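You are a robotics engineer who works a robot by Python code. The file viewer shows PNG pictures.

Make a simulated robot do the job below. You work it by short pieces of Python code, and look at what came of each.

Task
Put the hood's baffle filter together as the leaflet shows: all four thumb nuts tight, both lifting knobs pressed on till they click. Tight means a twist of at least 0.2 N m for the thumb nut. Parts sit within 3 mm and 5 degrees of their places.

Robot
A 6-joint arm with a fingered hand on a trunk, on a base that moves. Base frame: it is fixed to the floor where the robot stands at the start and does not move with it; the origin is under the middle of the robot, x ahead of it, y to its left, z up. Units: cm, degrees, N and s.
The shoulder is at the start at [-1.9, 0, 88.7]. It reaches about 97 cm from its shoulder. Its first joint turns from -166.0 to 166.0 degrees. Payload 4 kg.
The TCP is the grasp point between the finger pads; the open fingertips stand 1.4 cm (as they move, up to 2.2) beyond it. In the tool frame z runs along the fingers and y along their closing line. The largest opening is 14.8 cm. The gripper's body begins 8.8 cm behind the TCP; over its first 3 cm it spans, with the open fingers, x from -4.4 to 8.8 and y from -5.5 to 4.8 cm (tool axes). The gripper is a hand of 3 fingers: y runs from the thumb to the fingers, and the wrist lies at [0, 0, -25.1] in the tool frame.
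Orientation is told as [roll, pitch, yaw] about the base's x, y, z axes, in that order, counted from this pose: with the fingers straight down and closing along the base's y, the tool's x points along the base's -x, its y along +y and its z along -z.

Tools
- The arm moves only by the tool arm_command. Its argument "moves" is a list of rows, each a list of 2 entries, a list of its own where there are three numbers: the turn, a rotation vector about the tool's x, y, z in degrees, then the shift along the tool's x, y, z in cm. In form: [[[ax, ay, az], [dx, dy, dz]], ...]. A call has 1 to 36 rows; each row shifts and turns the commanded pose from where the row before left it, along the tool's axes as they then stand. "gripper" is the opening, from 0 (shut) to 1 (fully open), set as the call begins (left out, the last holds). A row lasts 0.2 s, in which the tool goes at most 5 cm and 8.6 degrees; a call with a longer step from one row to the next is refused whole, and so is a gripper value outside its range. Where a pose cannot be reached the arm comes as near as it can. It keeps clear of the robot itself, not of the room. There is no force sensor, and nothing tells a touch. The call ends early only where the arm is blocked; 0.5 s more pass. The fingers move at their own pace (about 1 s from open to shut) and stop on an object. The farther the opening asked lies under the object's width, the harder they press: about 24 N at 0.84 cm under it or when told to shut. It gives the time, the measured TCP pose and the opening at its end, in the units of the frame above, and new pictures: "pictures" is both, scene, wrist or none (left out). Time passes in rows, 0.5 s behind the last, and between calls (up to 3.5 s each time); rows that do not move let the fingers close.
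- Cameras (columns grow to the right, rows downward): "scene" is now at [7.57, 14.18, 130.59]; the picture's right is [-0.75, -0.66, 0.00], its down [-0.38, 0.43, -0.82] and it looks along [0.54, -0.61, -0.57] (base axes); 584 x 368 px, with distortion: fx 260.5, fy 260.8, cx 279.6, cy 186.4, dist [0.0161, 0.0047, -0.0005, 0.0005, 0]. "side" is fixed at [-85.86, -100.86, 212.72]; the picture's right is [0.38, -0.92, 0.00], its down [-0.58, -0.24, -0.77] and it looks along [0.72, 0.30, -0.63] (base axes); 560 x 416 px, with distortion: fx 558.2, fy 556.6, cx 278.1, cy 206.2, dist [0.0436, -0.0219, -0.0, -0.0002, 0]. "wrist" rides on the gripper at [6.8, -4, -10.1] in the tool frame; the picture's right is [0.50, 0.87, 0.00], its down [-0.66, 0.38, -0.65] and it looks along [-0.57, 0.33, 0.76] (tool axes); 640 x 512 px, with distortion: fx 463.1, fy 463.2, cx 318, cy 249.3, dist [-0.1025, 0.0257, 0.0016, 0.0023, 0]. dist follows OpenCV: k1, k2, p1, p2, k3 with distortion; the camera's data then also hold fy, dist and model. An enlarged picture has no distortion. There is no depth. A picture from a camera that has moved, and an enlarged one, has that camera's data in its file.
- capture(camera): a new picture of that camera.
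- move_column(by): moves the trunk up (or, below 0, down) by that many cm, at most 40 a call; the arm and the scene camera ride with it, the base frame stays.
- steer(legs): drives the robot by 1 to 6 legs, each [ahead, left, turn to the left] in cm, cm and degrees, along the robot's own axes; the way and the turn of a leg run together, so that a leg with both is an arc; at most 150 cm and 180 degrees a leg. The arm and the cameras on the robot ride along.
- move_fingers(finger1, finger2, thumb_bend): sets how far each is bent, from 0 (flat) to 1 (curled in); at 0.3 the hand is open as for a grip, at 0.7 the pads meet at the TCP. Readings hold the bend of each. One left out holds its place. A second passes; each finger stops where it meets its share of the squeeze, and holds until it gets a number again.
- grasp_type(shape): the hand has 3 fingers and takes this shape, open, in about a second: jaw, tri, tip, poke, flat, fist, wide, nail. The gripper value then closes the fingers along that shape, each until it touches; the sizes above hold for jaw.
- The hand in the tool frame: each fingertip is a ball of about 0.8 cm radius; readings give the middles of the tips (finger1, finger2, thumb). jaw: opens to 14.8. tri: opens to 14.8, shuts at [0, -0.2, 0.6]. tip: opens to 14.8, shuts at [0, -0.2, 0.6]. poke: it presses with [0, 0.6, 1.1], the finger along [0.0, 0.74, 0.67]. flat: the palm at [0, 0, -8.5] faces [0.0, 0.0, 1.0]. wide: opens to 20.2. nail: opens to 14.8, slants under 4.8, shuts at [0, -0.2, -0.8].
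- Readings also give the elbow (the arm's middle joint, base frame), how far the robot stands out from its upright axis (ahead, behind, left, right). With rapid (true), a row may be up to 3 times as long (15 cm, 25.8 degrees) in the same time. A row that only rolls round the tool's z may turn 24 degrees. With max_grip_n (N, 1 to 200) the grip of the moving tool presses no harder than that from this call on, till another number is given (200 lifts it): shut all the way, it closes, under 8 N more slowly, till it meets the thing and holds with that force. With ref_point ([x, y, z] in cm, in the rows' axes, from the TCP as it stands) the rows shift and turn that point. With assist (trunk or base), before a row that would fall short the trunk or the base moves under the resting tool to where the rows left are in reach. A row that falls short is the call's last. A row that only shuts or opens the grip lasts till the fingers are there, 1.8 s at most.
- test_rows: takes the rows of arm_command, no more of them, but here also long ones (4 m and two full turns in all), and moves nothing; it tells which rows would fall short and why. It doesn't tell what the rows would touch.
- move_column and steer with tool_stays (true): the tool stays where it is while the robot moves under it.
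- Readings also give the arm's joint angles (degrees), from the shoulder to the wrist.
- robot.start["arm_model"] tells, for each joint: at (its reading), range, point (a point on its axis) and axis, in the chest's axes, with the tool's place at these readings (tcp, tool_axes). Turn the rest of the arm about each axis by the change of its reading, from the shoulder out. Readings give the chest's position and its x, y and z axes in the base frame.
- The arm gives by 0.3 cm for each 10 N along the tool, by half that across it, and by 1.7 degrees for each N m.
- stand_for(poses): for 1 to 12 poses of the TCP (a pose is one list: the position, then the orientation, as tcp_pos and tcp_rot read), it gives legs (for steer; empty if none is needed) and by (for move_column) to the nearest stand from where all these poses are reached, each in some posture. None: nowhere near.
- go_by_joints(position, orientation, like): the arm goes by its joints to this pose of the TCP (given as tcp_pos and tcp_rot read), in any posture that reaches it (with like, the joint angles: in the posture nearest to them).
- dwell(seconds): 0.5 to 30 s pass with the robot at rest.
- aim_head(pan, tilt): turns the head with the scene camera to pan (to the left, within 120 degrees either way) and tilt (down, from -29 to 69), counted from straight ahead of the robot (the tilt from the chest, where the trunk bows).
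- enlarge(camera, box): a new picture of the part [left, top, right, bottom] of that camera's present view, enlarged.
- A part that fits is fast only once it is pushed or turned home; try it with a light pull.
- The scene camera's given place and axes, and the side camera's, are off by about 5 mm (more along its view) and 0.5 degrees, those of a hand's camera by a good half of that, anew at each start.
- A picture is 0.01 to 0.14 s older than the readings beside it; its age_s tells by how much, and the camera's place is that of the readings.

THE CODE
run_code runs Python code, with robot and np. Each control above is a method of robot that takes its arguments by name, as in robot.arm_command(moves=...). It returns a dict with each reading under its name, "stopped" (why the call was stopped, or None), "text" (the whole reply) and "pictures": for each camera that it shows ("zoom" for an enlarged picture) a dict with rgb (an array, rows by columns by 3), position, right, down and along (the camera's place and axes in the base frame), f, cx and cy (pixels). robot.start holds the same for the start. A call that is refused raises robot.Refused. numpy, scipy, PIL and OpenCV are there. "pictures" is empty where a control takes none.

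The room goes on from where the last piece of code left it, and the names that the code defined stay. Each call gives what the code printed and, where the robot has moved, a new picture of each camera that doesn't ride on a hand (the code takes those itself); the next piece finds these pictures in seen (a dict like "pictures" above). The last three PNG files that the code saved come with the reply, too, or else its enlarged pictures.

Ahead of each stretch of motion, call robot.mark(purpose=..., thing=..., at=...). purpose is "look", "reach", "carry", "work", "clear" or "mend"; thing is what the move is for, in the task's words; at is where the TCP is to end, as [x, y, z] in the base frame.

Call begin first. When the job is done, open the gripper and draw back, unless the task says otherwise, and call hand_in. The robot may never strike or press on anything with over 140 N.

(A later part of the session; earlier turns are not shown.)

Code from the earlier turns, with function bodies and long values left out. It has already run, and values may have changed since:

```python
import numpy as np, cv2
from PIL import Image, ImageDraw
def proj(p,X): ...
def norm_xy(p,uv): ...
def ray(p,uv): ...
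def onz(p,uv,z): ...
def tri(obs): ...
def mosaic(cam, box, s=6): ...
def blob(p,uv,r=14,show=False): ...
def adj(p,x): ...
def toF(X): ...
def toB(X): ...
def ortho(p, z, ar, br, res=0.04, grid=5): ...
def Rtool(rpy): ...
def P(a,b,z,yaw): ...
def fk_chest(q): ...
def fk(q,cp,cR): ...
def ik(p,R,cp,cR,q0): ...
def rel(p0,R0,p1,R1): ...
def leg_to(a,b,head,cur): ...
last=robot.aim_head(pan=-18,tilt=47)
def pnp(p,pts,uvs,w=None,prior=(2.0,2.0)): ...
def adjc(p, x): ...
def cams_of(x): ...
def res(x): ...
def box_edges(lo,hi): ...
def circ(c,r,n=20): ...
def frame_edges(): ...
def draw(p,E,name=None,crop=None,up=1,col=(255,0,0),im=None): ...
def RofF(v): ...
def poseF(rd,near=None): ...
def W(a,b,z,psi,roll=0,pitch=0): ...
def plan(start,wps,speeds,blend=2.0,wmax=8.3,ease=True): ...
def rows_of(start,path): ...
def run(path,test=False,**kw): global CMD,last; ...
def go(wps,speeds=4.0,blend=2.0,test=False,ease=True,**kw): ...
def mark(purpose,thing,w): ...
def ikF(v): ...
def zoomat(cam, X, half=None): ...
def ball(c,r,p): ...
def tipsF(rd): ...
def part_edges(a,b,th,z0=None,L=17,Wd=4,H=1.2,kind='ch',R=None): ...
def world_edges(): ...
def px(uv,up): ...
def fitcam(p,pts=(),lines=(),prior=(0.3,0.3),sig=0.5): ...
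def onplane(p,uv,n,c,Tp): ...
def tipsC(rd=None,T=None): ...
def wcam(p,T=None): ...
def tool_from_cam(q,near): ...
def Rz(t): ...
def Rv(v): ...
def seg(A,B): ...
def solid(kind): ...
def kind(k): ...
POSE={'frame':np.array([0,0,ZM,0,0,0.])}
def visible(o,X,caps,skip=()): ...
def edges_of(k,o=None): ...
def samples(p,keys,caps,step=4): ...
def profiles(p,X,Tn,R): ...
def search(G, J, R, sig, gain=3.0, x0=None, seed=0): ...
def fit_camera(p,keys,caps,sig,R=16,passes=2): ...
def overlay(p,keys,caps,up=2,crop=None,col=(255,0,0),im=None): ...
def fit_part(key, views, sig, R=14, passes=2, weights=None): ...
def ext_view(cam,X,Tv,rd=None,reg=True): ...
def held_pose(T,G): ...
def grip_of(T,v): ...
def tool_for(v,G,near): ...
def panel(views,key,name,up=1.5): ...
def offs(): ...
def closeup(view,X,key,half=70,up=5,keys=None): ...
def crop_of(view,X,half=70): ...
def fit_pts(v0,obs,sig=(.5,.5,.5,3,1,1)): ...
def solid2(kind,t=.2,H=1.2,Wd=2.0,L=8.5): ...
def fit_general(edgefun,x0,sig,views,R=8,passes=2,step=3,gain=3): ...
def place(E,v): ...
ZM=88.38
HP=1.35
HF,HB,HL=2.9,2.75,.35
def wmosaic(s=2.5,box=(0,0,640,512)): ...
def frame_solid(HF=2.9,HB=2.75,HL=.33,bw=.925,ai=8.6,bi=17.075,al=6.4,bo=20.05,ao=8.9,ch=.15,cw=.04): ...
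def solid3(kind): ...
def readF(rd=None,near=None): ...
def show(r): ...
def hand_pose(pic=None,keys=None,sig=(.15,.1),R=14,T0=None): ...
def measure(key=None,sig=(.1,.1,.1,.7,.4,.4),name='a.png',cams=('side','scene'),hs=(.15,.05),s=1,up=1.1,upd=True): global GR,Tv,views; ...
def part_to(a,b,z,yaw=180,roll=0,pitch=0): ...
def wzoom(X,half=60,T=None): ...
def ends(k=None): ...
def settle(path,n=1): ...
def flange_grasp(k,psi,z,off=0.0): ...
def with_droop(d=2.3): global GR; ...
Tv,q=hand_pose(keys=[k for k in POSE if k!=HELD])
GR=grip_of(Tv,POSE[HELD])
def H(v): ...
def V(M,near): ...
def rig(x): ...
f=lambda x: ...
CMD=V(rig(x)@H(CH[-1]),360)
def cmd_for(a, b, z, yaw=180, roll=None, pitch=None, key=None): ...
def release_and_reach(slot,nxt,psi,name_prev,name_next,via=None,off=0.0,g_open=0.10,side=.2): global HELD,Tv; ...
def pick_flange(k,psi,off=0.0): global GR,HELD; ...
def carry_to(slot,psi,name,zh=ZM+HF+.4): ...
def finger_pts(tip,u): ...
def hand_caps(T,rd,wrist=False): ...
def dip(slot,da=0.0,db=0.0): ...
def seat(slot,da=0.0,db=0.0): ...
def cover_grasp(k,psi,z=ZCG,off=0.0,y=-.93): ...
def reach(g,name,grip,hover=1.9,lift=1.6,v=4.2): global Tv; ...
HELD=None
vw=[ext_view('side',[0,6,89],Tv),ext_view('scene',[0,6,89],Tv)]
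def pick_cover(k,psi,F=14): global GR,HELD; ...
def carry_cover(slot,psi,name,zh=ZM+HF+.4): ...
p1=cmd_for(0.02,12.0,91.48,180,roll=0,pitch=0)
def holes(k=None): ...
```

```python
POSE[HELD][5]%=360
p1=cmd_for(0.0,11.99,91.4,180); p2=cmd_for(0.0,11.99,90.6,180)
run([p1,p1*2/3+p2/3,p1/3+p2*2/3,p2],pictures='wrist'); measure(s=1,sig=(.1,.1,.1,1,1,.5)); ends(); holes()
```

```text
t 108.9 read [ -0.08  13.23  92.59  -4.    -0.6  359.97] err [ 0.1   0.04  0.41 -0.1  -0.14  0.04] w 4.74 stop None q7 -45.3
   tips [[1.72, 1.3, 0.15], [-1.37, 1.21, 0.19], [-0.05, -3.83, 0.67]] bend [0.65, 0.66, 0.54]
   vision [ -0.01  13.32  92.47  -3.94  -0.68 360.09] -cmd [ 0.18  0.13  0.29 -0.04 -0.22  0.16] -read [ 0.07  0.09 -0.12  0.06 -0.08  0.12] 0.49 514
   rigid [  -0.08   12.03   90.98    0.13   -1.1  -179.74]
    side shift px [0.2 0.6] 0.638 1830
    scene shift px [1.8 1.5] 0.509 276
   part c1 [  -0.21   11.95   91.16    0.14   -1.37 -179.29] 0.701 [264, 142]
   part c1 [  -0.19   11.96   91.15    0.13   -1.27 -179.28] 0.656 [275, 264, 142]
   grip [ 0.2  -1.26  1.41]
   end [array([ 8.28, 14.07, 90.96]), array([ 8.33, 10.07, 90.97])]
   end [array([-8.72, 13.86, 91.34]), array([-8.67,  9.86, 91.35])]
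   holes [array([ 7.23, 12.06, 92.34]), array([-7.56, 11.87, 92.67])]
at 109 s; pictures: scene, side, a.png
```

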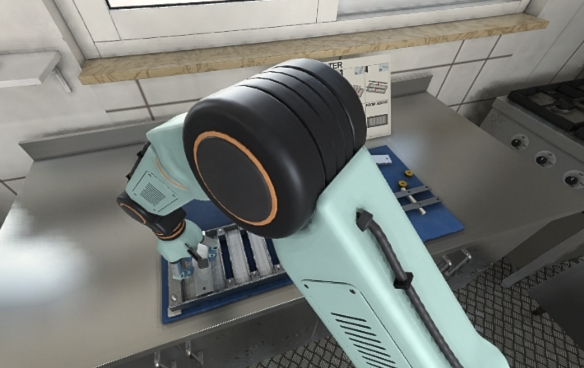

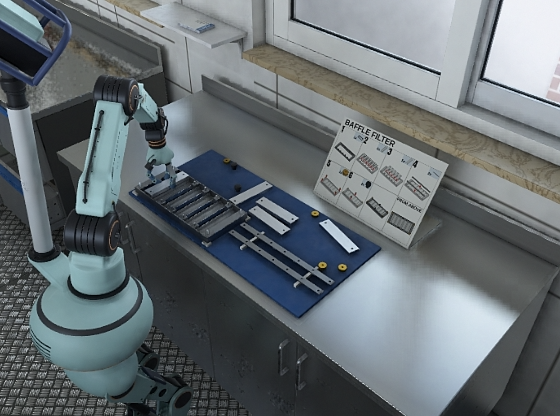

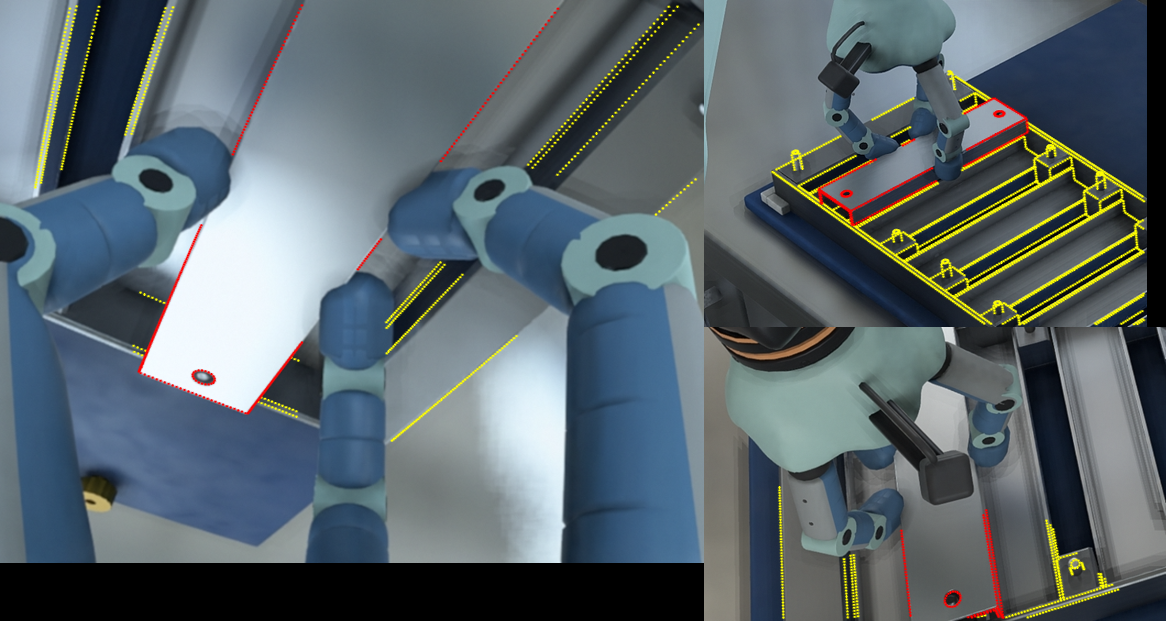

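```python
POSE[HELD][5]%=360
mark('mend','first cover',CMD+[.17,0,.5,0,0,0])
p0=CMD+[0,0,.5,0,0,0]; p1=cmd_for(-0.02,12.0,91.15,180.1)+[0,0,.5,0,0,0]
run([p0,p1,p1],pictures='wrist'); measure(s=1,sig=(.1,.1,.1,1,1,.5)); ends(); holes()
```

```text
t 109.5 read [  0.12  13.2   92.63  -4.1   -0.5  359.57] err [ 0.12 -0.03 -0.05 -0.2  -0.04  0.26] w 4.69 stop None q7 -45.1
   tips [[1.72, 1.3, 0.15], [-1.38, 1.2, 0.29], [-0.05, -3.83, 0.67]] bend [0.64, 0.66, 0.55]
   vision [  0.15  13.27  92.56  -4.07  -0.53 359.6 ] -cmd [ 0.15  0.05 -0.12 -0.17 -0.07  0.29] -read [ 0.03  0.07 -0.07  0.03 -0.03  0.03] 0.496 513
   rigid [  -0.05   11.92   91.24    0.26   -1.42 -179.78]
    side shift px [0.5 0.4] 0.63 1790
    scene shift px [1.5 0.9] 0.54 373
   part c1 [  -0.08   11.91   91.17    0.36   -1.1  -179.7 ] 0.683 [270, 139]
   part c1 [  -0.07   11.92   91.17    0.35   -1.   -179.7 ] 0.641 [272, 270, 139]
   grip [ 0.22 -1.26  1.48]
   end [array([ 8.42, 13.96, 91.01]), array([ 8.44,  9.96, 91.03])]
   end [array([-8.58, 13.87, 91.3 ]), array([-8.56,  9.87, 91.33])]
   holes [array([ 7.35, 11.96, 92.39]), array([-7.44, 11.89, 92.64])]
at 110 s; pictures: scene, side, a.png
```

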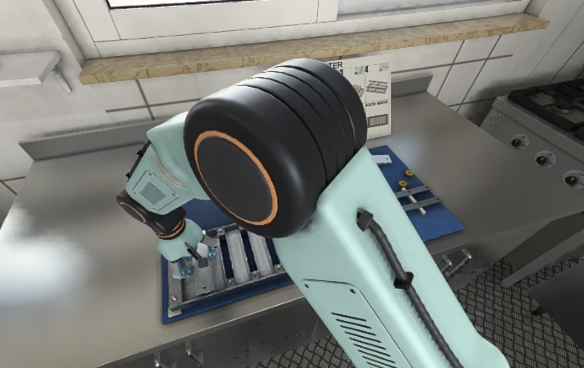

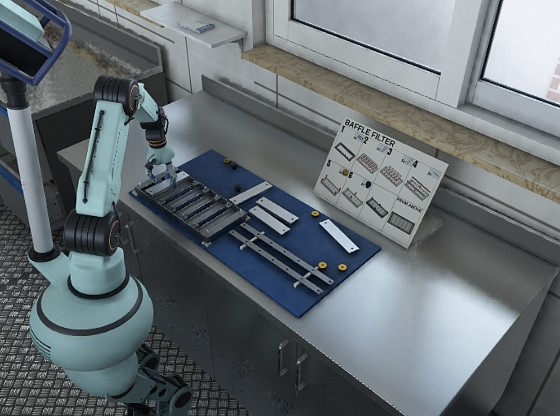

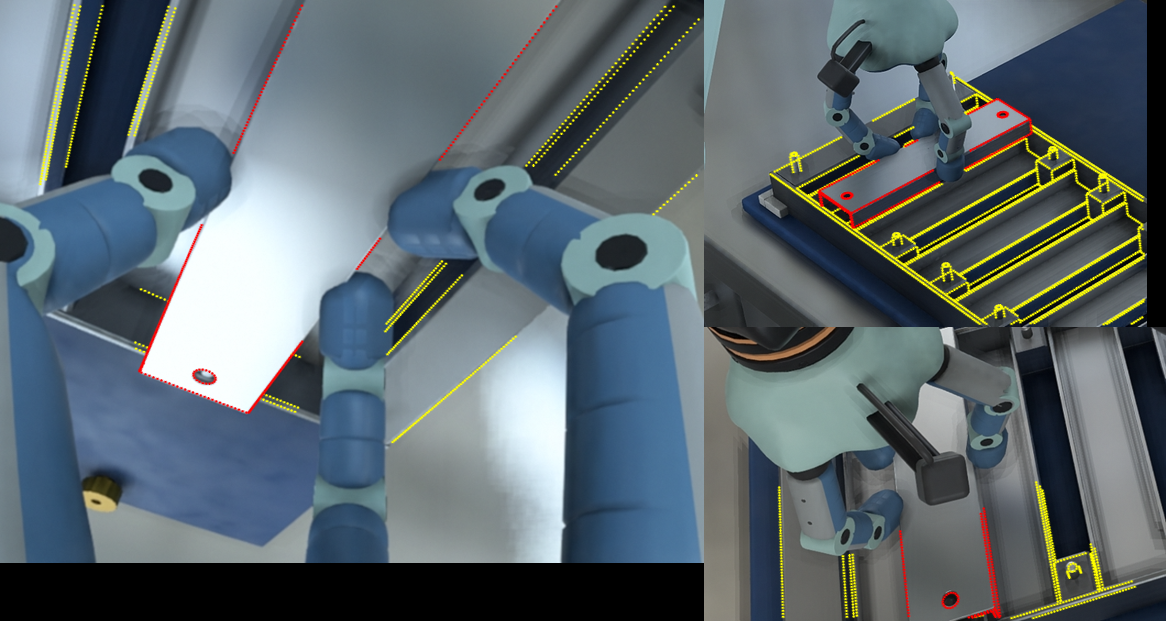

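```python
POSE[HELD][5]%=360
mark('carry','first cover',CMD+[.1,.06,-1.2,0,0,0])
p1=cmd_for(0.02,11.99,91.2,180.1); p2=p1+[0,0,-.65,0,0,0]
run([p1,p1,(p1+p2)/2,p2],pictures='wrist'); measure(s=1,sig=(.1,.1,.1,1,1,.5)); ends(); holes()
```

```text
t 110.6 read [  0.24  13.18  92.02  -4.    -0.6  359.07] err [ 0.14 -0.12 -0.04 -0.1  -0.14 -0.04] w 4.69 stop None q7 -44.5
   tips [[1.72, 1.3, 0.15], [-1.39, 1.28, 0.28], [0.04, -3.82, 0.59]] bend [0.64, 0.66, 0.55]
   vision [  0.23  13.34  92.04  -3.96  -0.6  359.08] -cmd [ 0.14  0.04 -0.02 -0.06 -0.14 -0.03] -read [-0.    0.16  0.02  0.04 -0.    0.01] 0.494 535
   rigid [  0.01  11.99  90.64   0.25  -0.92 179.79]
    side shift px [0.1 0.8] 0.646 1783
    scene shift px [ 1.5 -0.3] 0.51 343
   part c1 [  0.01  11.95  90.65   0.37  -0.15 179.7 ] 0.633 [260, 139]
   part c1 [  0.03  11.98  90.63   0.37  -0.09 179.88] 0.61 [267, 259, 139]
   grip [ 0.19 -1.26  1.5 ]
   end [array([ 8.54, 13.96, 90.6 ]), array([ 8.53,  9.96, 90.63])]
   end [array([-8.46, 14.  , 90.63]), array([-8.47, 10.  , 90.66])]
   holes [array([ 7.44, 11.97, 91.97]), array([-7.36, 12.01, 91.99])]
at 111 s; pictures: scene, side, a.png
```

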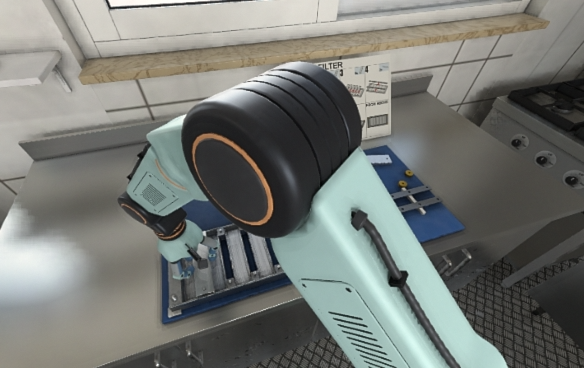

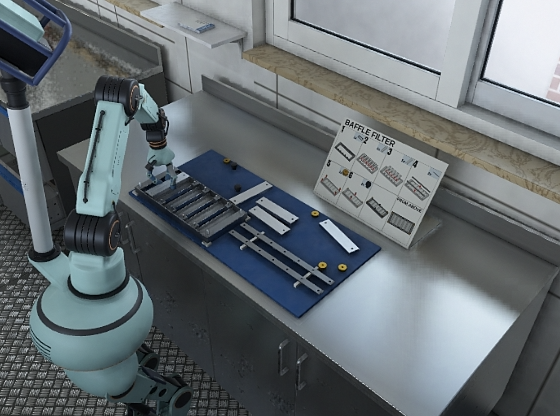

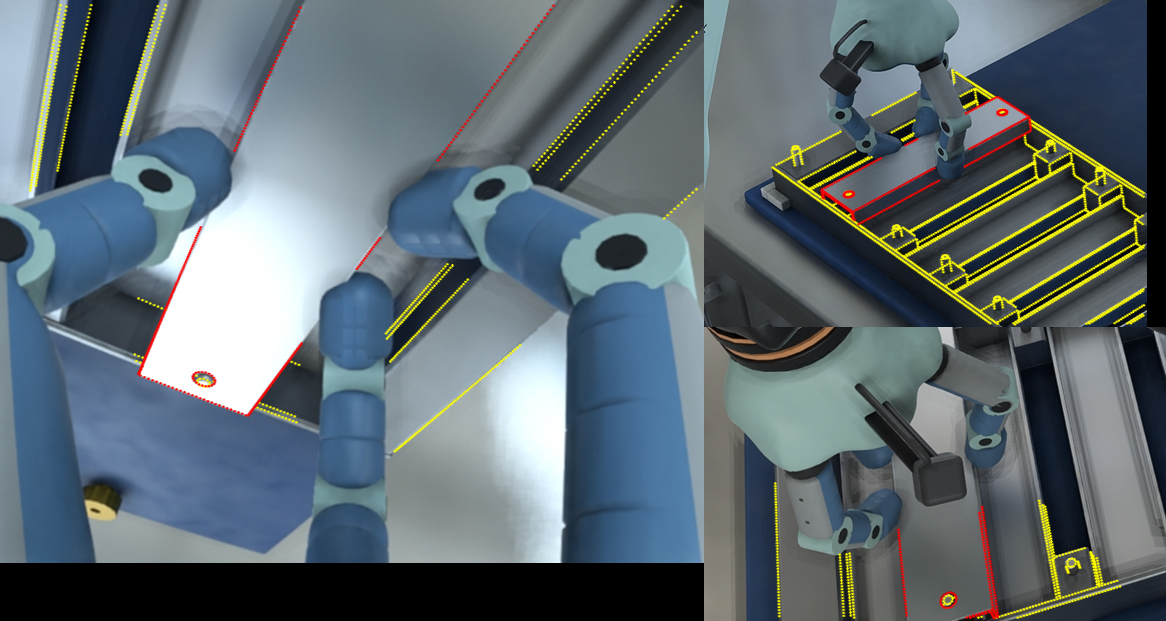

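```python
go([CMD+[0,0,-.68,0,0,0]],.35,ease=False,pictures='wrist'); measure(s=1,sig=(.1,.1,.1,1,1,.5),up=.9); ends(); holes()
```

```text
t 111.3 read [  0.21  13.11  91.53  -3.9   -0.6  359.07] err [ 0.12 -0.19  0.15 -0.   -0.14 -0.04] w 4.69 stop None q7 -44.4
   tips [[1.72, 1.3, 0.15], [-1.39, 1.28, 0.28], [0.04, -3.82, 0.59]] bend [0.64, 0.65, 0.54]
   vision [  0.22  13.3   91.45  -3.84  -0.62 359.07] -cmd [ 0.13 -0.    0.07  0.05 -0.16 -0.03] -read [ 0.01  0.19 -0.08  0.06 -0.02  0.  ] 0.51 587
   rigid [  0.02  11.94  90.04   0.25  -0.06 179.87]
    side shift px [0.7 0.3] 0.652 1867
    scene shift px [1.3 1.6] 0.527 355
   part c1 [  0.06  11.98  89.99   1.24  -0.36 180.1 ] 0.677 [250, 127]
   part c1 [  0.04  11.96  90.01   1.15  -0.11 179.9 ] 0.655 [270, 249, 127]
   grip [ 0.17 -1.24  1.52]
   end [array([ 8.55, 13.95, 89.95]), array([ 8.54,  9.95, 90.03])]
   end [array([-8.45, 13.98, 89.99]), array([-8.46,  9.98, 90.07])]
   holes [array([ 7.45, 11.98, 91.34]), array([-7.35, 12.  , 91.37])]
at 111 s; pictures: scene, side, a.png
```

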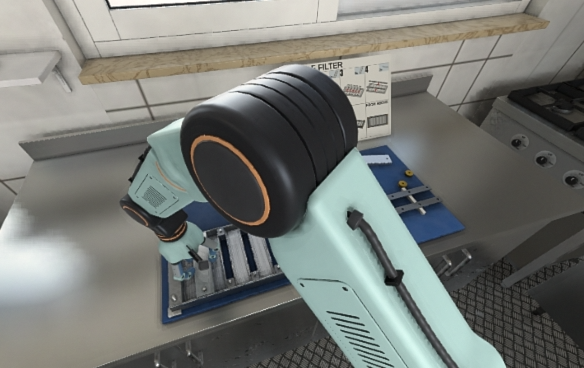

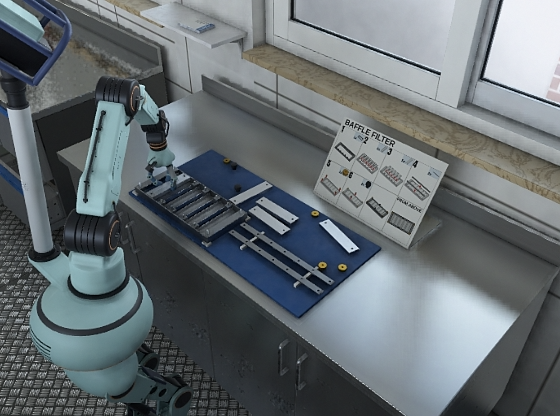

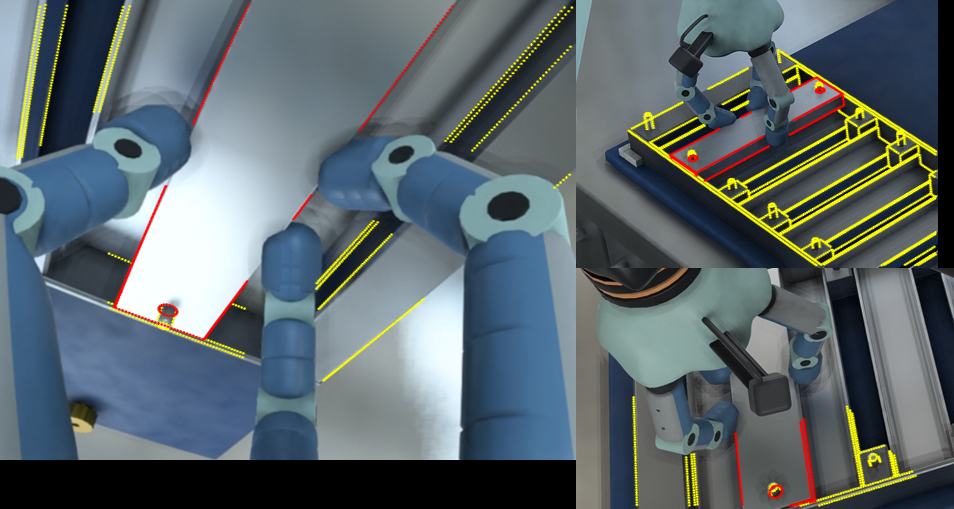

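```python
ZCS=ZM+HF-HP   # underside of a seated cover's flanges
def release_cover(slot,name,g=0.45,side=-.2,zup=94.3):
    global HELD
    mark('clear',name,CMD+[0,0,3,0,0,0])
    p0=CMD.copy(); p0[:3]+=RofF(CMD)@[0,side,0]
    POSE[HELD]=np.array([0,slot,ZCS,0,0,180.]); HELD=None
    up=W(p0[0],p0[1],zup,CMD[5])
    run(np.vstack([[p0,p0,p0+[0,0,.8,0,0,0]],plan(p0+[0,0,.8,0,0,0],[up],1.3,ease=False)]),gripper=g)
release_cover(12,'first cover',g=0.466)
reach(cover_grasp('c2',354.47),'second cover',0.466)
vw=[ext_view('side',[0,12,90],Tv),ext_view('scene',[0,12,90],Tv)]
keep=POSE['c1'].copy(); fit_part('c1',vw,[.05,.05,.1,.5,.5,.2]); panel(vw,'c1','b.png',1.2); POSE['c1']=keep
```

```text
t 112.7 read [  0.03  13.08  94.41   0.1   -0.1  359.07] err [-0.06 -0.02  0.11  0.1  -0.1  -0.04] w 7.0 stop None q7 -50.1
   tips [[3.65, 2.19, 0.51], [-3.8, 2.17, 0.65], [0.03, -4.24, 0.56]] bend [0.51, 0.51, 0.51]
t 115.3 read [ 19.41 -10.28  91.83   0.2    0.   354.47] err [ 0.17  0.16 -0.02  0.2   0.   -0.  ] w 6.97 stop None q7 -79.1
   tips [[3.65, 2.19, 0.51], [-3.8, 2.17, 0.65], [-0.02, -4.18, 0.61]] bend [0.51, 0.51, 0.51]
   vision [ 19.27 -10.36  91.73   0.06   0.02 354.63] -cmd [ 0.02  0.08 -0.12  0.06  0.02  0.16] -read [-0.14 -0.08 -0.1  -0.14  0.02  0.16] 0.684 502
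    side shift px [0.9 0.3] 0.69 1869
    scene shift px [ 1.4 -0.6] 0.582 1711
   part c1 [  0.05  11.98  89.95   0.16  -0.13 180.03] 0.653 [206, 362]
at 115 s; pictures: scene, side, a.png, b.png
```

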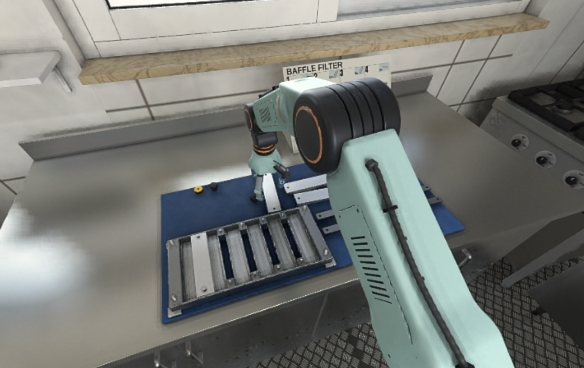

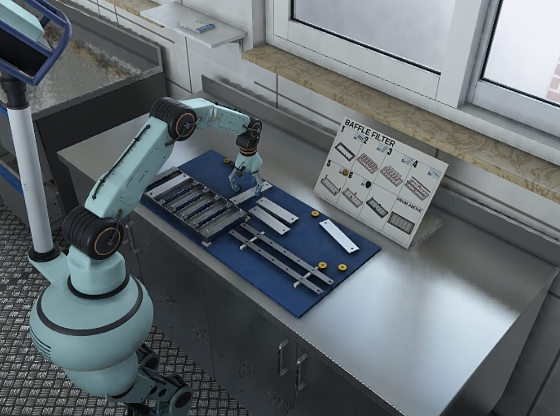

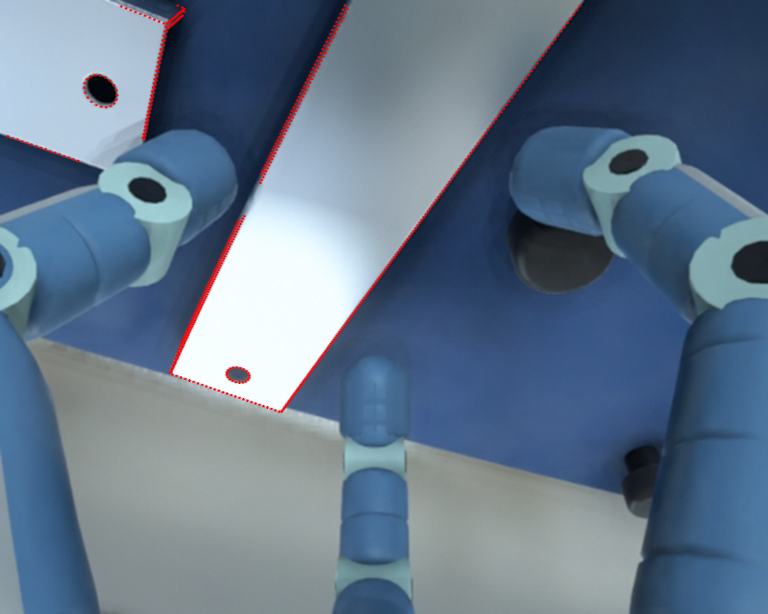

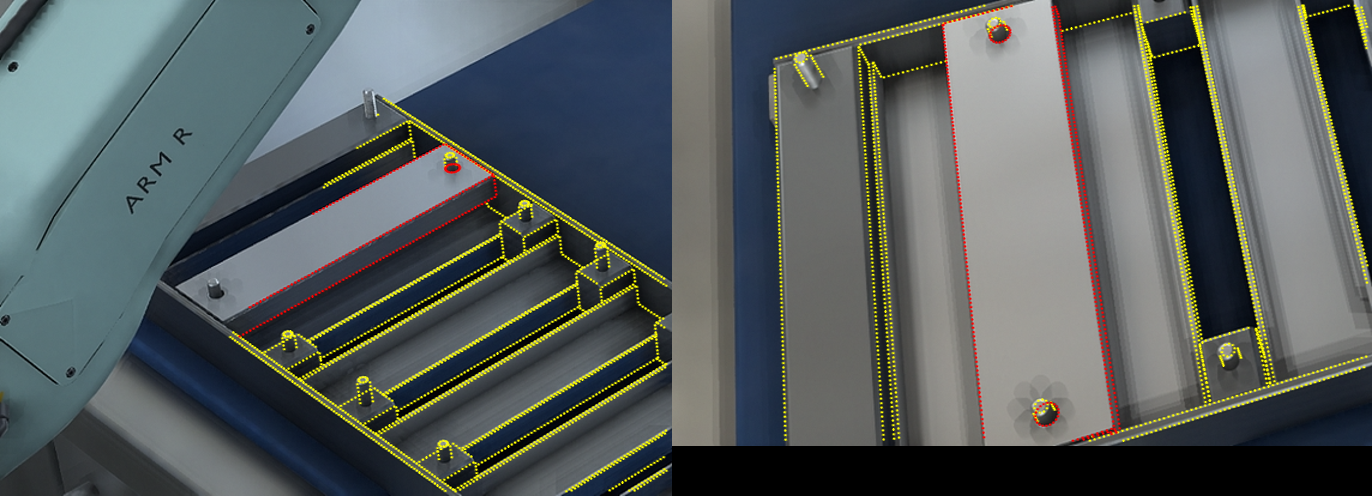

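```python
def pick_cover(k,psi,gv=.33,F=14,z=89.85):
    global HELD,GR
    e=Tv-CMD; e[3:]=0; e[2]=np.clip(e[2],0,.15)
    g=cover_grasp(k,psi,z)
    go([g-e+[0,0,1.2,0,0,0],g-e],[.7,.6],blend=0,ease=False)
    run([g-e]*3,gripper=gv,max_grip_n=F,pictures='wrist')
    HELD=k; GR=grip_of(g,POSE[k])
    measure(cams=('side',),sig=(.15,.15,.05,.5,.3,.7),up=.9)
pick_cover('c2',354.47)
```

```text
t 116.5 read [ 19.49 -10.54  89.79   0.2    0.   354.47] err [ 0.27 -0.02 -0.06  0.2   0.   -0.  ] w 6.97 stop None q7 -79.3
   tips [[3.65, 2.19, 0.51], [-3.8, 2.17, 0.65], [-0.02, -4.18, 0.61]] bend [0.51, 0.51, 0.51]
t 118.2 read [ 19.49 -10.54  89.8    0.2    0.   354.47] err [ 0.27 -0.02 -0.05  0.2   0.   -0.  ] w 4.84 stop None q7 -79.2
   tips [[2.06, 1.57, 0.32], [-2.1, 1.59, 0.42], [-0.04, -3.59, 0.64]] bend [0.61, 0.61, 0.55]
   vision [ 19.38 -10.55  89.69   0.2    0.01 354.48] -cmd [ 0.16 -0.03 -0.16  0.2   0.01  0.01] -read [-0.11 -0.01 -0.11 -0.    0.01  0.01] 0.637 139
   rigid [ 19.29 -11.47  88.22   0.2    0.01  -5.5 ]
    side shift px [0.3 0.7] 0.729 1524
   part c2 [ 19.28 -11.35  88.23   0.91  -0.16  -5.71] 0.752 [245]
   part c2 [ 19.09 -11.57  88.44   0.93  -0.02  -5.63] 0.699 [392, 249]
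   grip [ 0.19 -1.05  1.25]
at 118 s; pictures: scene, side, a.png
```

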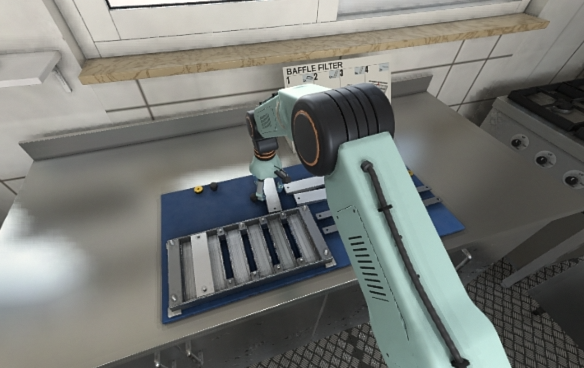

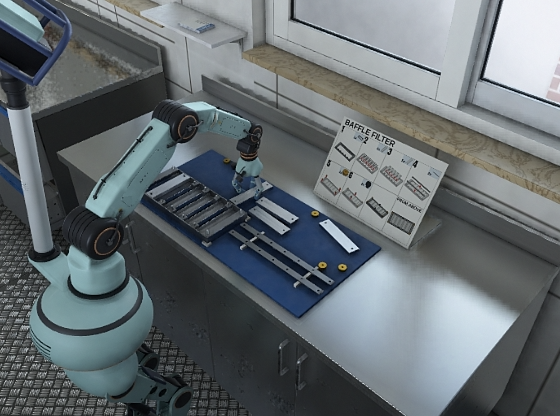

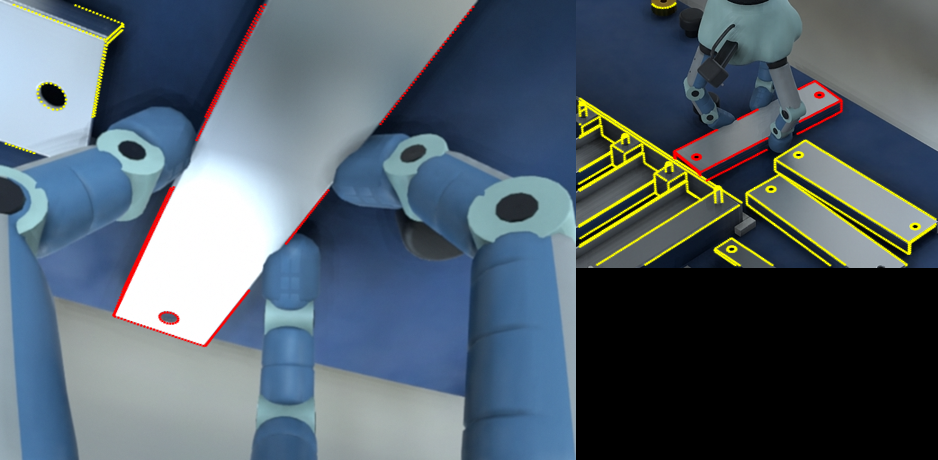

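```python
def carry_cover(slot,psi,name,zh=ZM+HF+.45,roll=-2.0):
    yaw=held_pose(W(0,0,0,psi),GR)[5]; yaw=180*np.round(yaw/180)
    hov=tool_for(np.array([0,slot,zh,0,0,yaw]),GR,psi); hov[4]=0; hov[3]+=roll; hov[:3]-=[.12,0,0]
    mark('carry',name,hov-[0,0,1.7,0,0,0])
    l=CMD+[0,0,6.0,0,0,0]
    run(settle(plan(CMD,[l,hov+[0,0,3.0,0,0,0],hov],[1.6,3.6,1.1],blend=[2.5,1.5,0])),pictures='wrist')
    measure(s=1,sig=(.15,.15,.15,1.5,.7,.7),up=.9); ends(); holes()
carry_cover(6,360,'second cover',roll=-1)
```

```text
t 121.7 read [  0.26   7.01  92.89  -1.8   -0.2  359.97] err [ 0.19 -0.06 -0.08 -0.07 -0.2  -0.15] w 4.95 stop None q7 -54.3
   tips [[2.34, 1.7, 0.48], [-2.3, 1.7, 0.52], [-0.04, -3.59, 0.64]] bend [0.59, 0.59, 0.55]
   vision [  0.21   7.08  92.89  -1.9   -0.16 359.97] -cmd [ 0.14  0.02 -0.08 -0.16 -0.16 -0.14] -read [-0.05  0.07 -0.   -0.1   0.04  0.01] 0.573 699
   rigid [ 0.03  5.99 91.67 -1.16 -0.19 -0.14]
    side shift px [0.5 0.3] 0.661 2007
    scene shift px [1.3 1.2] 0.564 1018
   part c2 [ 0.11  6.01 91.42 -3.41 -1.06 -0.29] 0.685 [274, 152]
   part c2 [ 0.12  6.02 91.43 -3.12 -1.18 -0.31] 0.633 [385, 274, 152]
   grip [ 0.09 -1.01  1.49]
   end [array([-8.39,  4.07, 91.36]), array([-8.36,  8.07, 91.15])]
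   end [array([ 8.61,  3.98, 91.72]), array([ 8.64,  7.97, 91.5 ])]
   holes [array([-7.3 ,  6.14, 92.63]), array([ 7.5 ,  6.06, 92.93])]
at 122 s; pictures: scene, side, a.png
```

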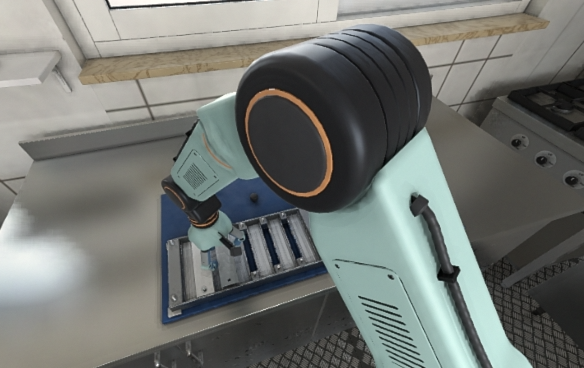

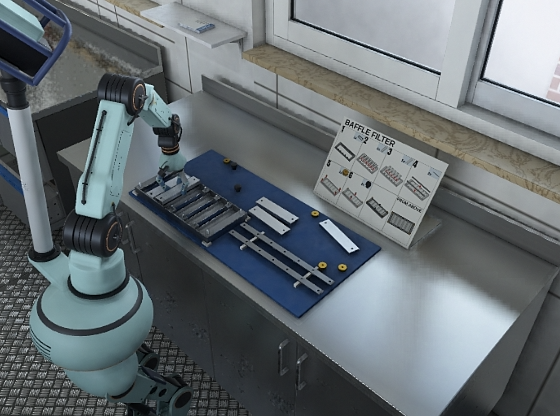

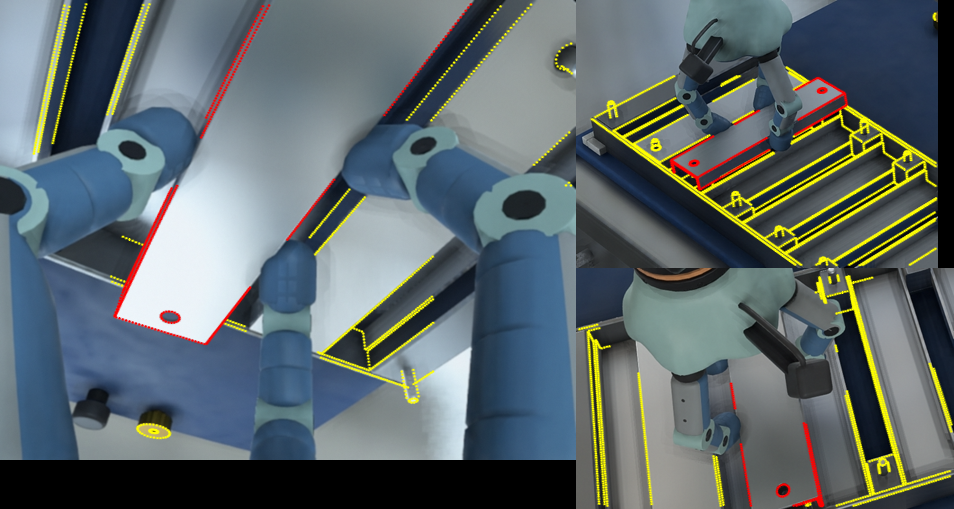

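```python
p1=cmd_for(0.02,6.0,91.42,0,roll=0)
run([(CMD+p1)/2,p1,p1],pictures='wrist'); measure(s=1,sig=(.1,.1,.1,1,.5,.5),up=.9); ends(); holes()
```

```text
t 122.8 read [  0.16   6.94  93.13   1.1   -0.2  360.37] err [ 0.21 -0.02  0.12 -0.29 -0.18 -0.12] w 4.95 stop None q7 -59.1
   tips [[2.34, 1.7, 0.48], [-2.3, 1.7, 0.52], [-0.04, -3.59, 0.64]] bend [0.59, 0.59, 0.55]
   vision [  0.11   6.95  92.95   1.05  -0.25 360.42] -cmd [ 0.15 -0.01 -0.06 -0.34 -0.22 -0.06] -read [-0.06  0.01 -0.18 -0.05 -0.05  0.05] 0.569 744
   rigid [ 0.03  5.96 91.44 -0.17 -1.25  0.09]
    side shift px [0.4 0.3] 0.657 1979
    scene shift px [1.  0.2] 0.582 1136
   part c2 [ 0.01  5.98 91.47  0.11 -1.02 -0.17] 0.712 [268, 161]
   part c2 [ 0.02  6.01 91.48  0.48 -1.08 -0.13] 0.654 [388, 268, 160]
   grip [ 0.1  -0.97  1.45]
   end [array([-8.48,  4.02, 91.3 ]), array([-8.47,  8.02, 91.34])]
   end [array([ 8.52,  3.99, 91.62]), array([ 8.52,  7.99, 91.65])]
   holes [array([-7.4 ,  6.01, 92.69]), array([ 7.39,  5.98, 92.97])]
at 123 s; pictures: scene, side, a.png
```

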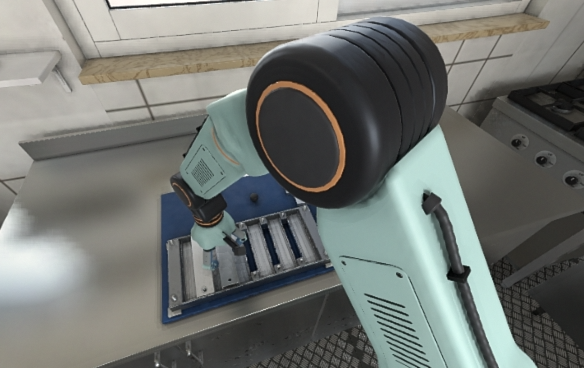

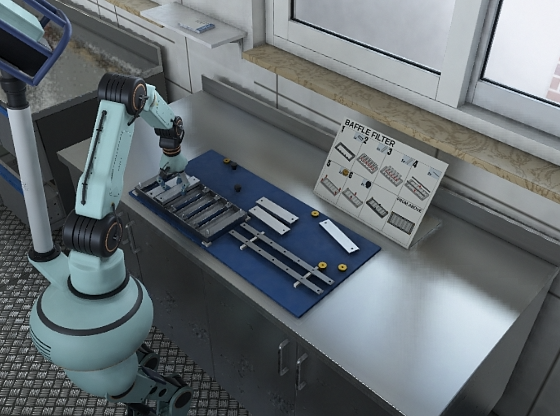

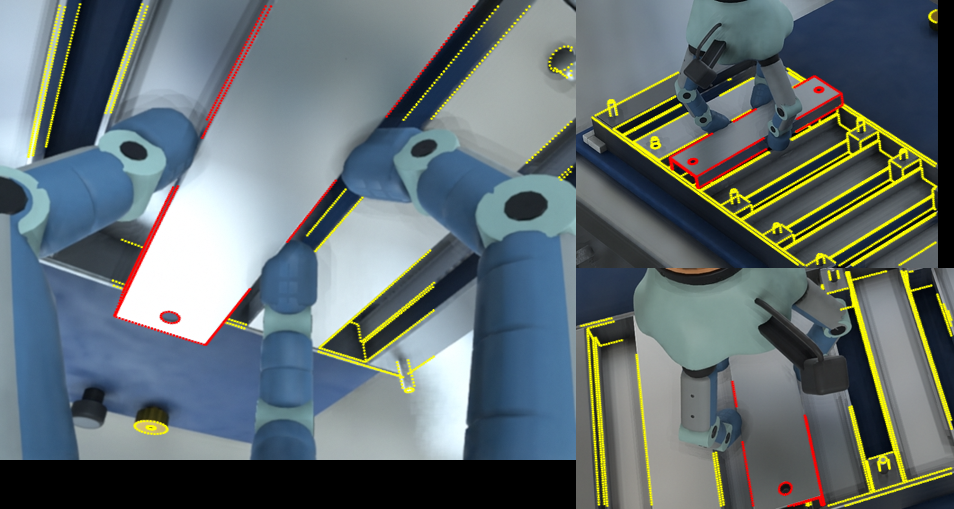

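```python
go([CMD+[0,0,-.85,0,0,0]],.3,ease=False,pictures='wrist'); measure(s=1,sig=(.1,.1,.1,1,1,.5),up=.9); ends(); holes()
```

```text
t 123.9 read [  0.01   6.86  92.12   1.4   -0.3  360.47] err [ 0.06 -0.1  -0.04  0.01 -0.28 -0.02] w 4.97 stop None q7 -59.7
   tips [[2.45, 1.82, 0.55], [-2.53, 1.74, 0.49], [-0.06, -3.62, 0.7]] bend [0.58, 0.58, 0.56]
   vision [  0.03   6.96  92.06   1.44  -0.33 360.44] -cmd [ 0.07  0.01 -0.1   0.05 -0.31 -0.04] -read [ 0.01  0.1  -0.06  0.04 -0.03 -0.02] 0.575 732
   rigid [-0.06  6.03 90.59  0.87 -1.16 -0.11]
    side shift px [0.5 0.3] 0.658 1908
    scene shift px [1.2 1.5] 0.587 1142
   part c2 [-0.03  6.02 90.53  1.22  0.45 -0.  ] 0.692 [255, 157]
   part c2 [-0.03  6.03 90.55  1.46  0.35 -0.07] 0.65 [398, 255, 158]
   grip [ 0.07 -0.97  1.49]
   end [array([-8.53,  4.04, 90.55]), array([-8.53,  8.04, 90.65])]
   end [array([ 8.47,  4.02, 90.45]), array([ 8.47,  8.02, 90.55])]
   holes [array([-7.42,  6.  , 91.94]), array([ 7.38,  5.98, 91.85])]
at 124 s; pictures: scene, side, a.png
```

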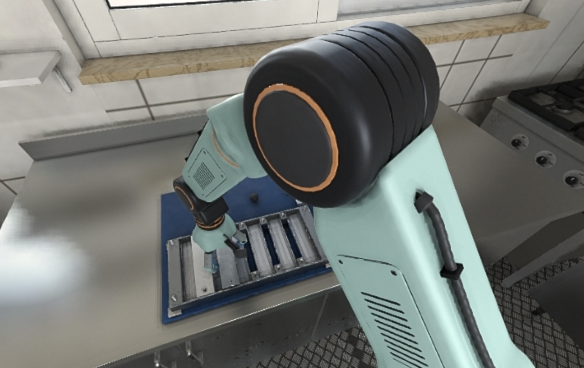

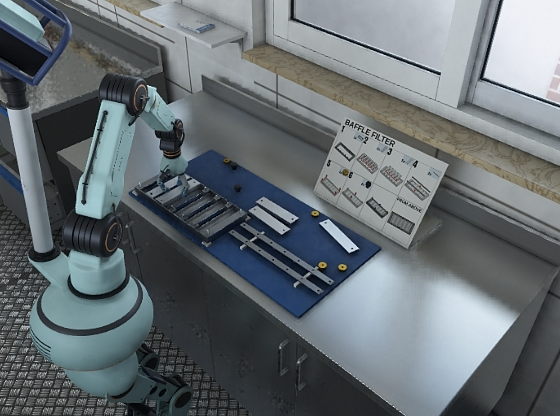

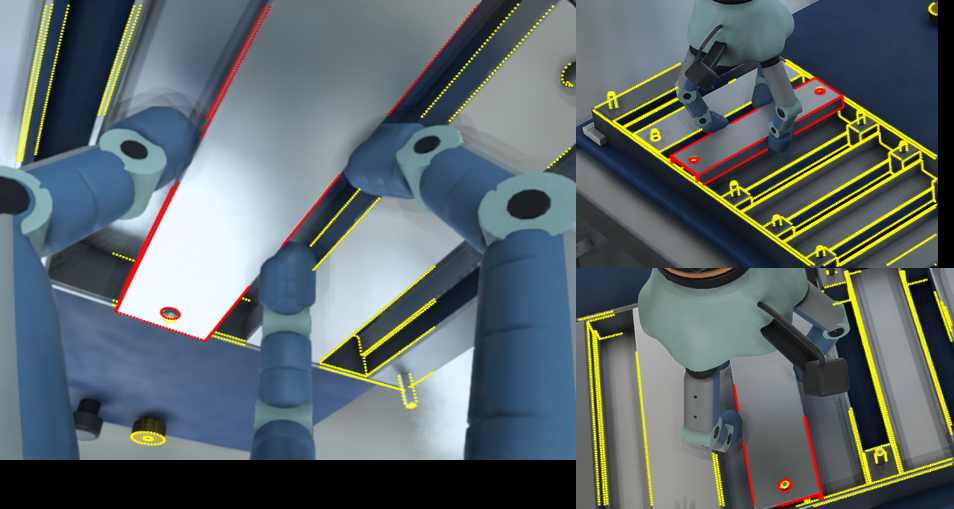

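```python
go([CMD+[0.03,0,-.58,0,0,0]],.3,ease=False,pictures='wrist'); measure(s=1,sig=(.1,.1,.1,1,1,.5),up=.9); ends(); holes()
```

```text
t 124.8 read [  0.15   6.88  91.52   1.4   -0.3  360.47] err [ 0.17 -0.07 -0.06  0.01 -0.28 -0.02] w 4.97 stop None q7 -59.6
   tips [[2.26, 1.81, 0.49], [-2.34, 1.64, 0.49], [0.01, -3.58, 0.61]] bend [0.59, 0.59, 0.56]
   vision [  0.06   6.93  91.44   1.43  -0.35 360.44] -cmd [ 0.08 -0.03 -0.14  0.05 -0.32 -0.05] -read [-0.09  0.04 -0.08  0.03 -0.05 -0.03] 0.581 777
   rigid [ 0.01  5.99 89.93  1.46  0.34 -0.07]
    side shift px [0.4 0.2] 0.653 2018
    scene shift px [1.3 1.1] 0.586 1121
   part c2 [-0.    6.02 89.96  1.14  0.28  0.04] 0.707 [247, 147]
   part c2 [-0.    6.01 89.98  1.35  0.09 -0.1 ] 0.652 [395, 247, 147]
   grip [ 0.08 -0.95  1.43]
   end [array([-8.5 ,  4.03, 89.95]), array([-8.5 ,  8.02, 90.04])]
   end [array([ 8.5 ,  4.  , 89.92]), array([ 8.5 ,  7.99, 90.02])]
   holes [array([-7.4 ,  5.99, 91.35]), array([ 7.4 ,  5.96, 91.32])]
at 125 s; pictures: scene, side, a.png
```

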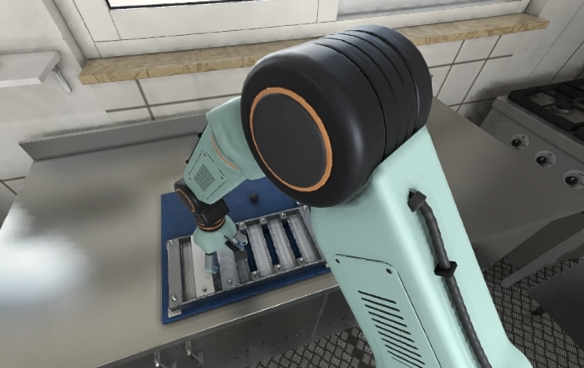

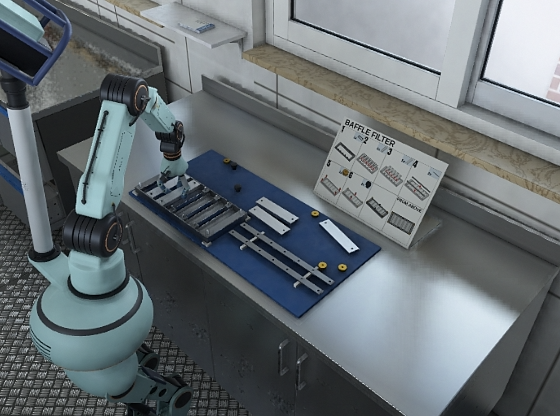

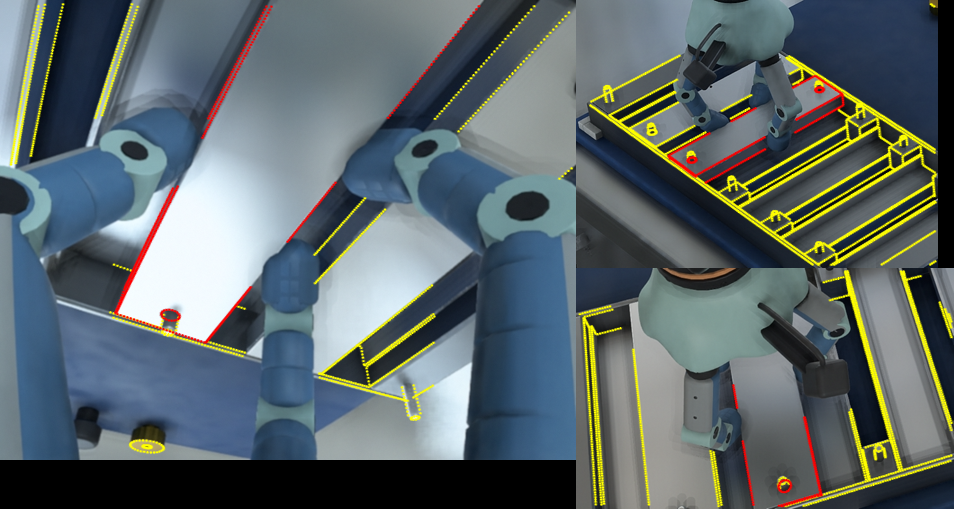

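```python
release_cover(6,'second cover',g=0.43,side=-.03)
g=W(15.78+3.98,-24.8,89.85,270)
reach(g,'third cover',0.43)
vw=[ext_view('side',[0,6,90],Tv),ext_view('scene',[0,6,90],Tv)]
for k in('c1','c2'):
    keep=POSE[k].copy(); fit_part(k,vw,[.05,.05,.1,.5,.5,.2]); POSE[k]=keep
z=zoomat('side',Tv[:3]-[2,0,1],half=30); Image.fromarray(z['rgb']).resize((840,620)).save('b.png')
print('thumb',tipsC(last,Tv)[2].round(2))
```

```text
t 126.9 read [  0.02   6.87  94.12   0.2    0.1  360.57] err [ 0.03 -0.05 -0.18  0.2   0.1   0.08] w 6.29 stop None q7 -58.1
   tips [[3.38, 2.02, 0.66], [-3.38, 2.05, 0.62], [-0.02, -3.88, 0.54]] bend [0.53, 0.53, 0.53]
t 130.4 read [ 19.69 -25.03  91.64   0.2    0.2  269.77] err [-0.07 -0.23 -0.11  0.2   0.2  -0.23] w 6.29 stop None q7 -8.9
   tips [[3.38, 2.02, 0.66], [-3.38, 2.05, 0.62], [-0.02, -3.88, 0.54]] bend [0.53, 0.53, 0.53]
   vision [ 19.84 -24.87  91.49   0.04   0.09 269.9 ] -cmd [ 0.08 -0.07 -0.26  0.04  0.09 -0.1 ] -read [ 0.15  0.16 -0.15 -0.16 -0.11  0.13] 0.635 673
    side shift px [0.3 0.2] 0.677 1826
    scene shift px [0.8 0.4] 0.587 2124
   part c1 [  0.09  11.99  89.9   -0.02   0.32 179.99] 0.596 [57, 310]
   part c2 [ -0.02   6.01  89.93  -0.23   0.04 179.84] 0.71 [224, 382]
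thumb [ 15.96 -24.88  90.95]
at 130 s; pictures: scene, side, a.png, b.png
```

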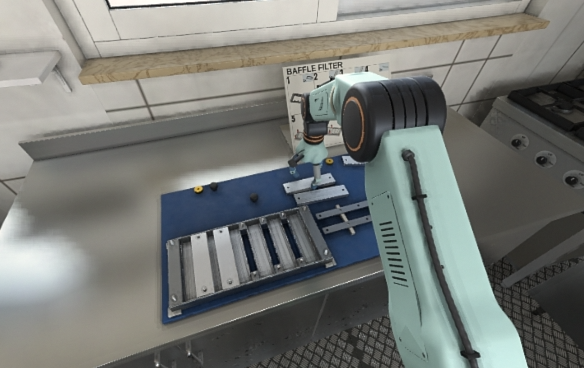

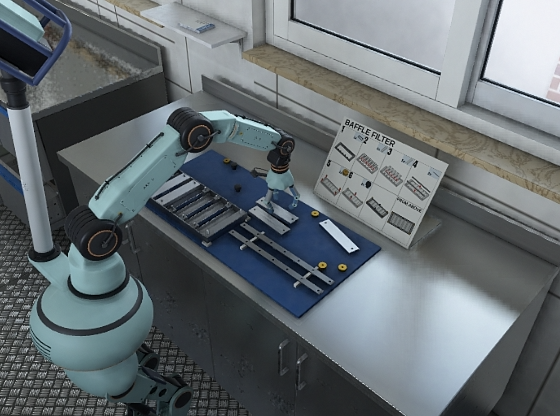

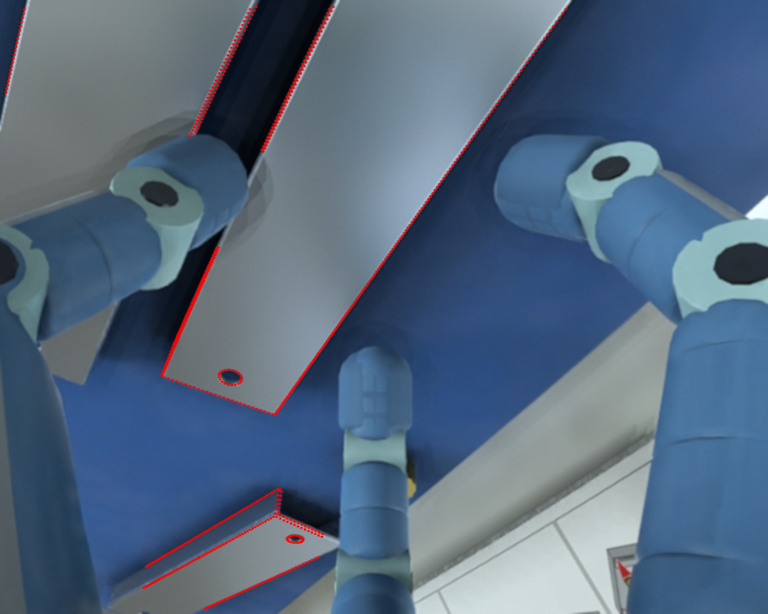

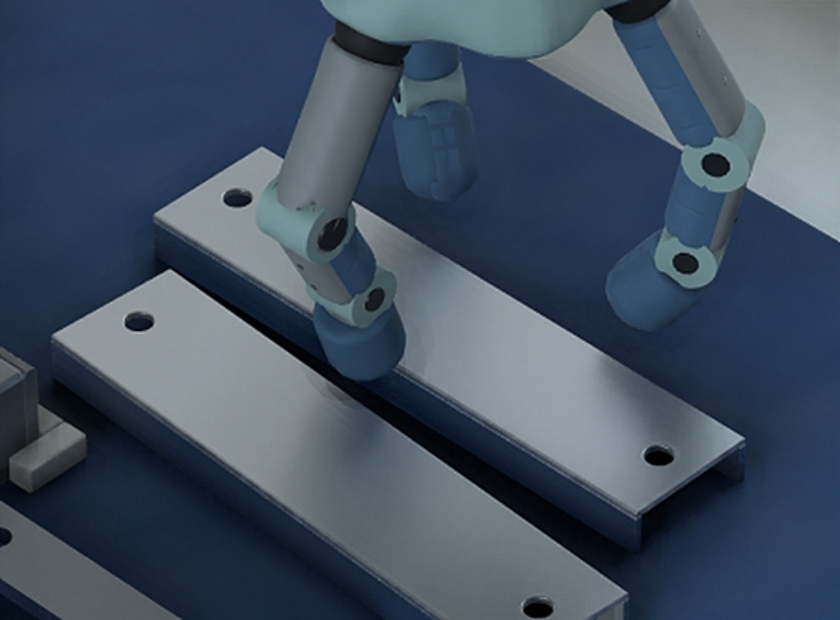

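```python
e=np.array([.08,-.05,-.12,0,0,0])
path=[W(19.76,-24.8,91.1,270),W(19.76,-24.8,90.7,270),W(20.02,-24.8,90.45,270),W(20.25,-24.8,90.15,270),W(20.33,-24.8,89.82,270)]
run([p-e for p in path],pictures='wrist')
Tv,q=hand_pose(keys=['c4','c5','n2','frame']); Image.fromarray(q['rgb']).save('b.png')
```

```text
t 131.8 read [ 20.32 -24.85  89.96   0.2    0.2  269.77] err [ 0.07 -0.1   0.02  0.2   0.2  -0.23] w 6.29 stop None q7 -8.7
   tips [[3.38, 2.02, 0.66], [-3.38, 2.05, 0.62], [-0.02, -3.88, 0.54]] bend [0.53, 0.53, 0.53]
   vision [ 20.24 -24.88  89.88   0.15   0.23 269.81] -cmd [-0.01 -0.13 -0.06  0.15  0.23 -0.19] -read [-0.08 -0.03 -0.08 -0.05  0.03  0.04] 0.516 240
at 132 s; pictures: scene, side, b.png
```

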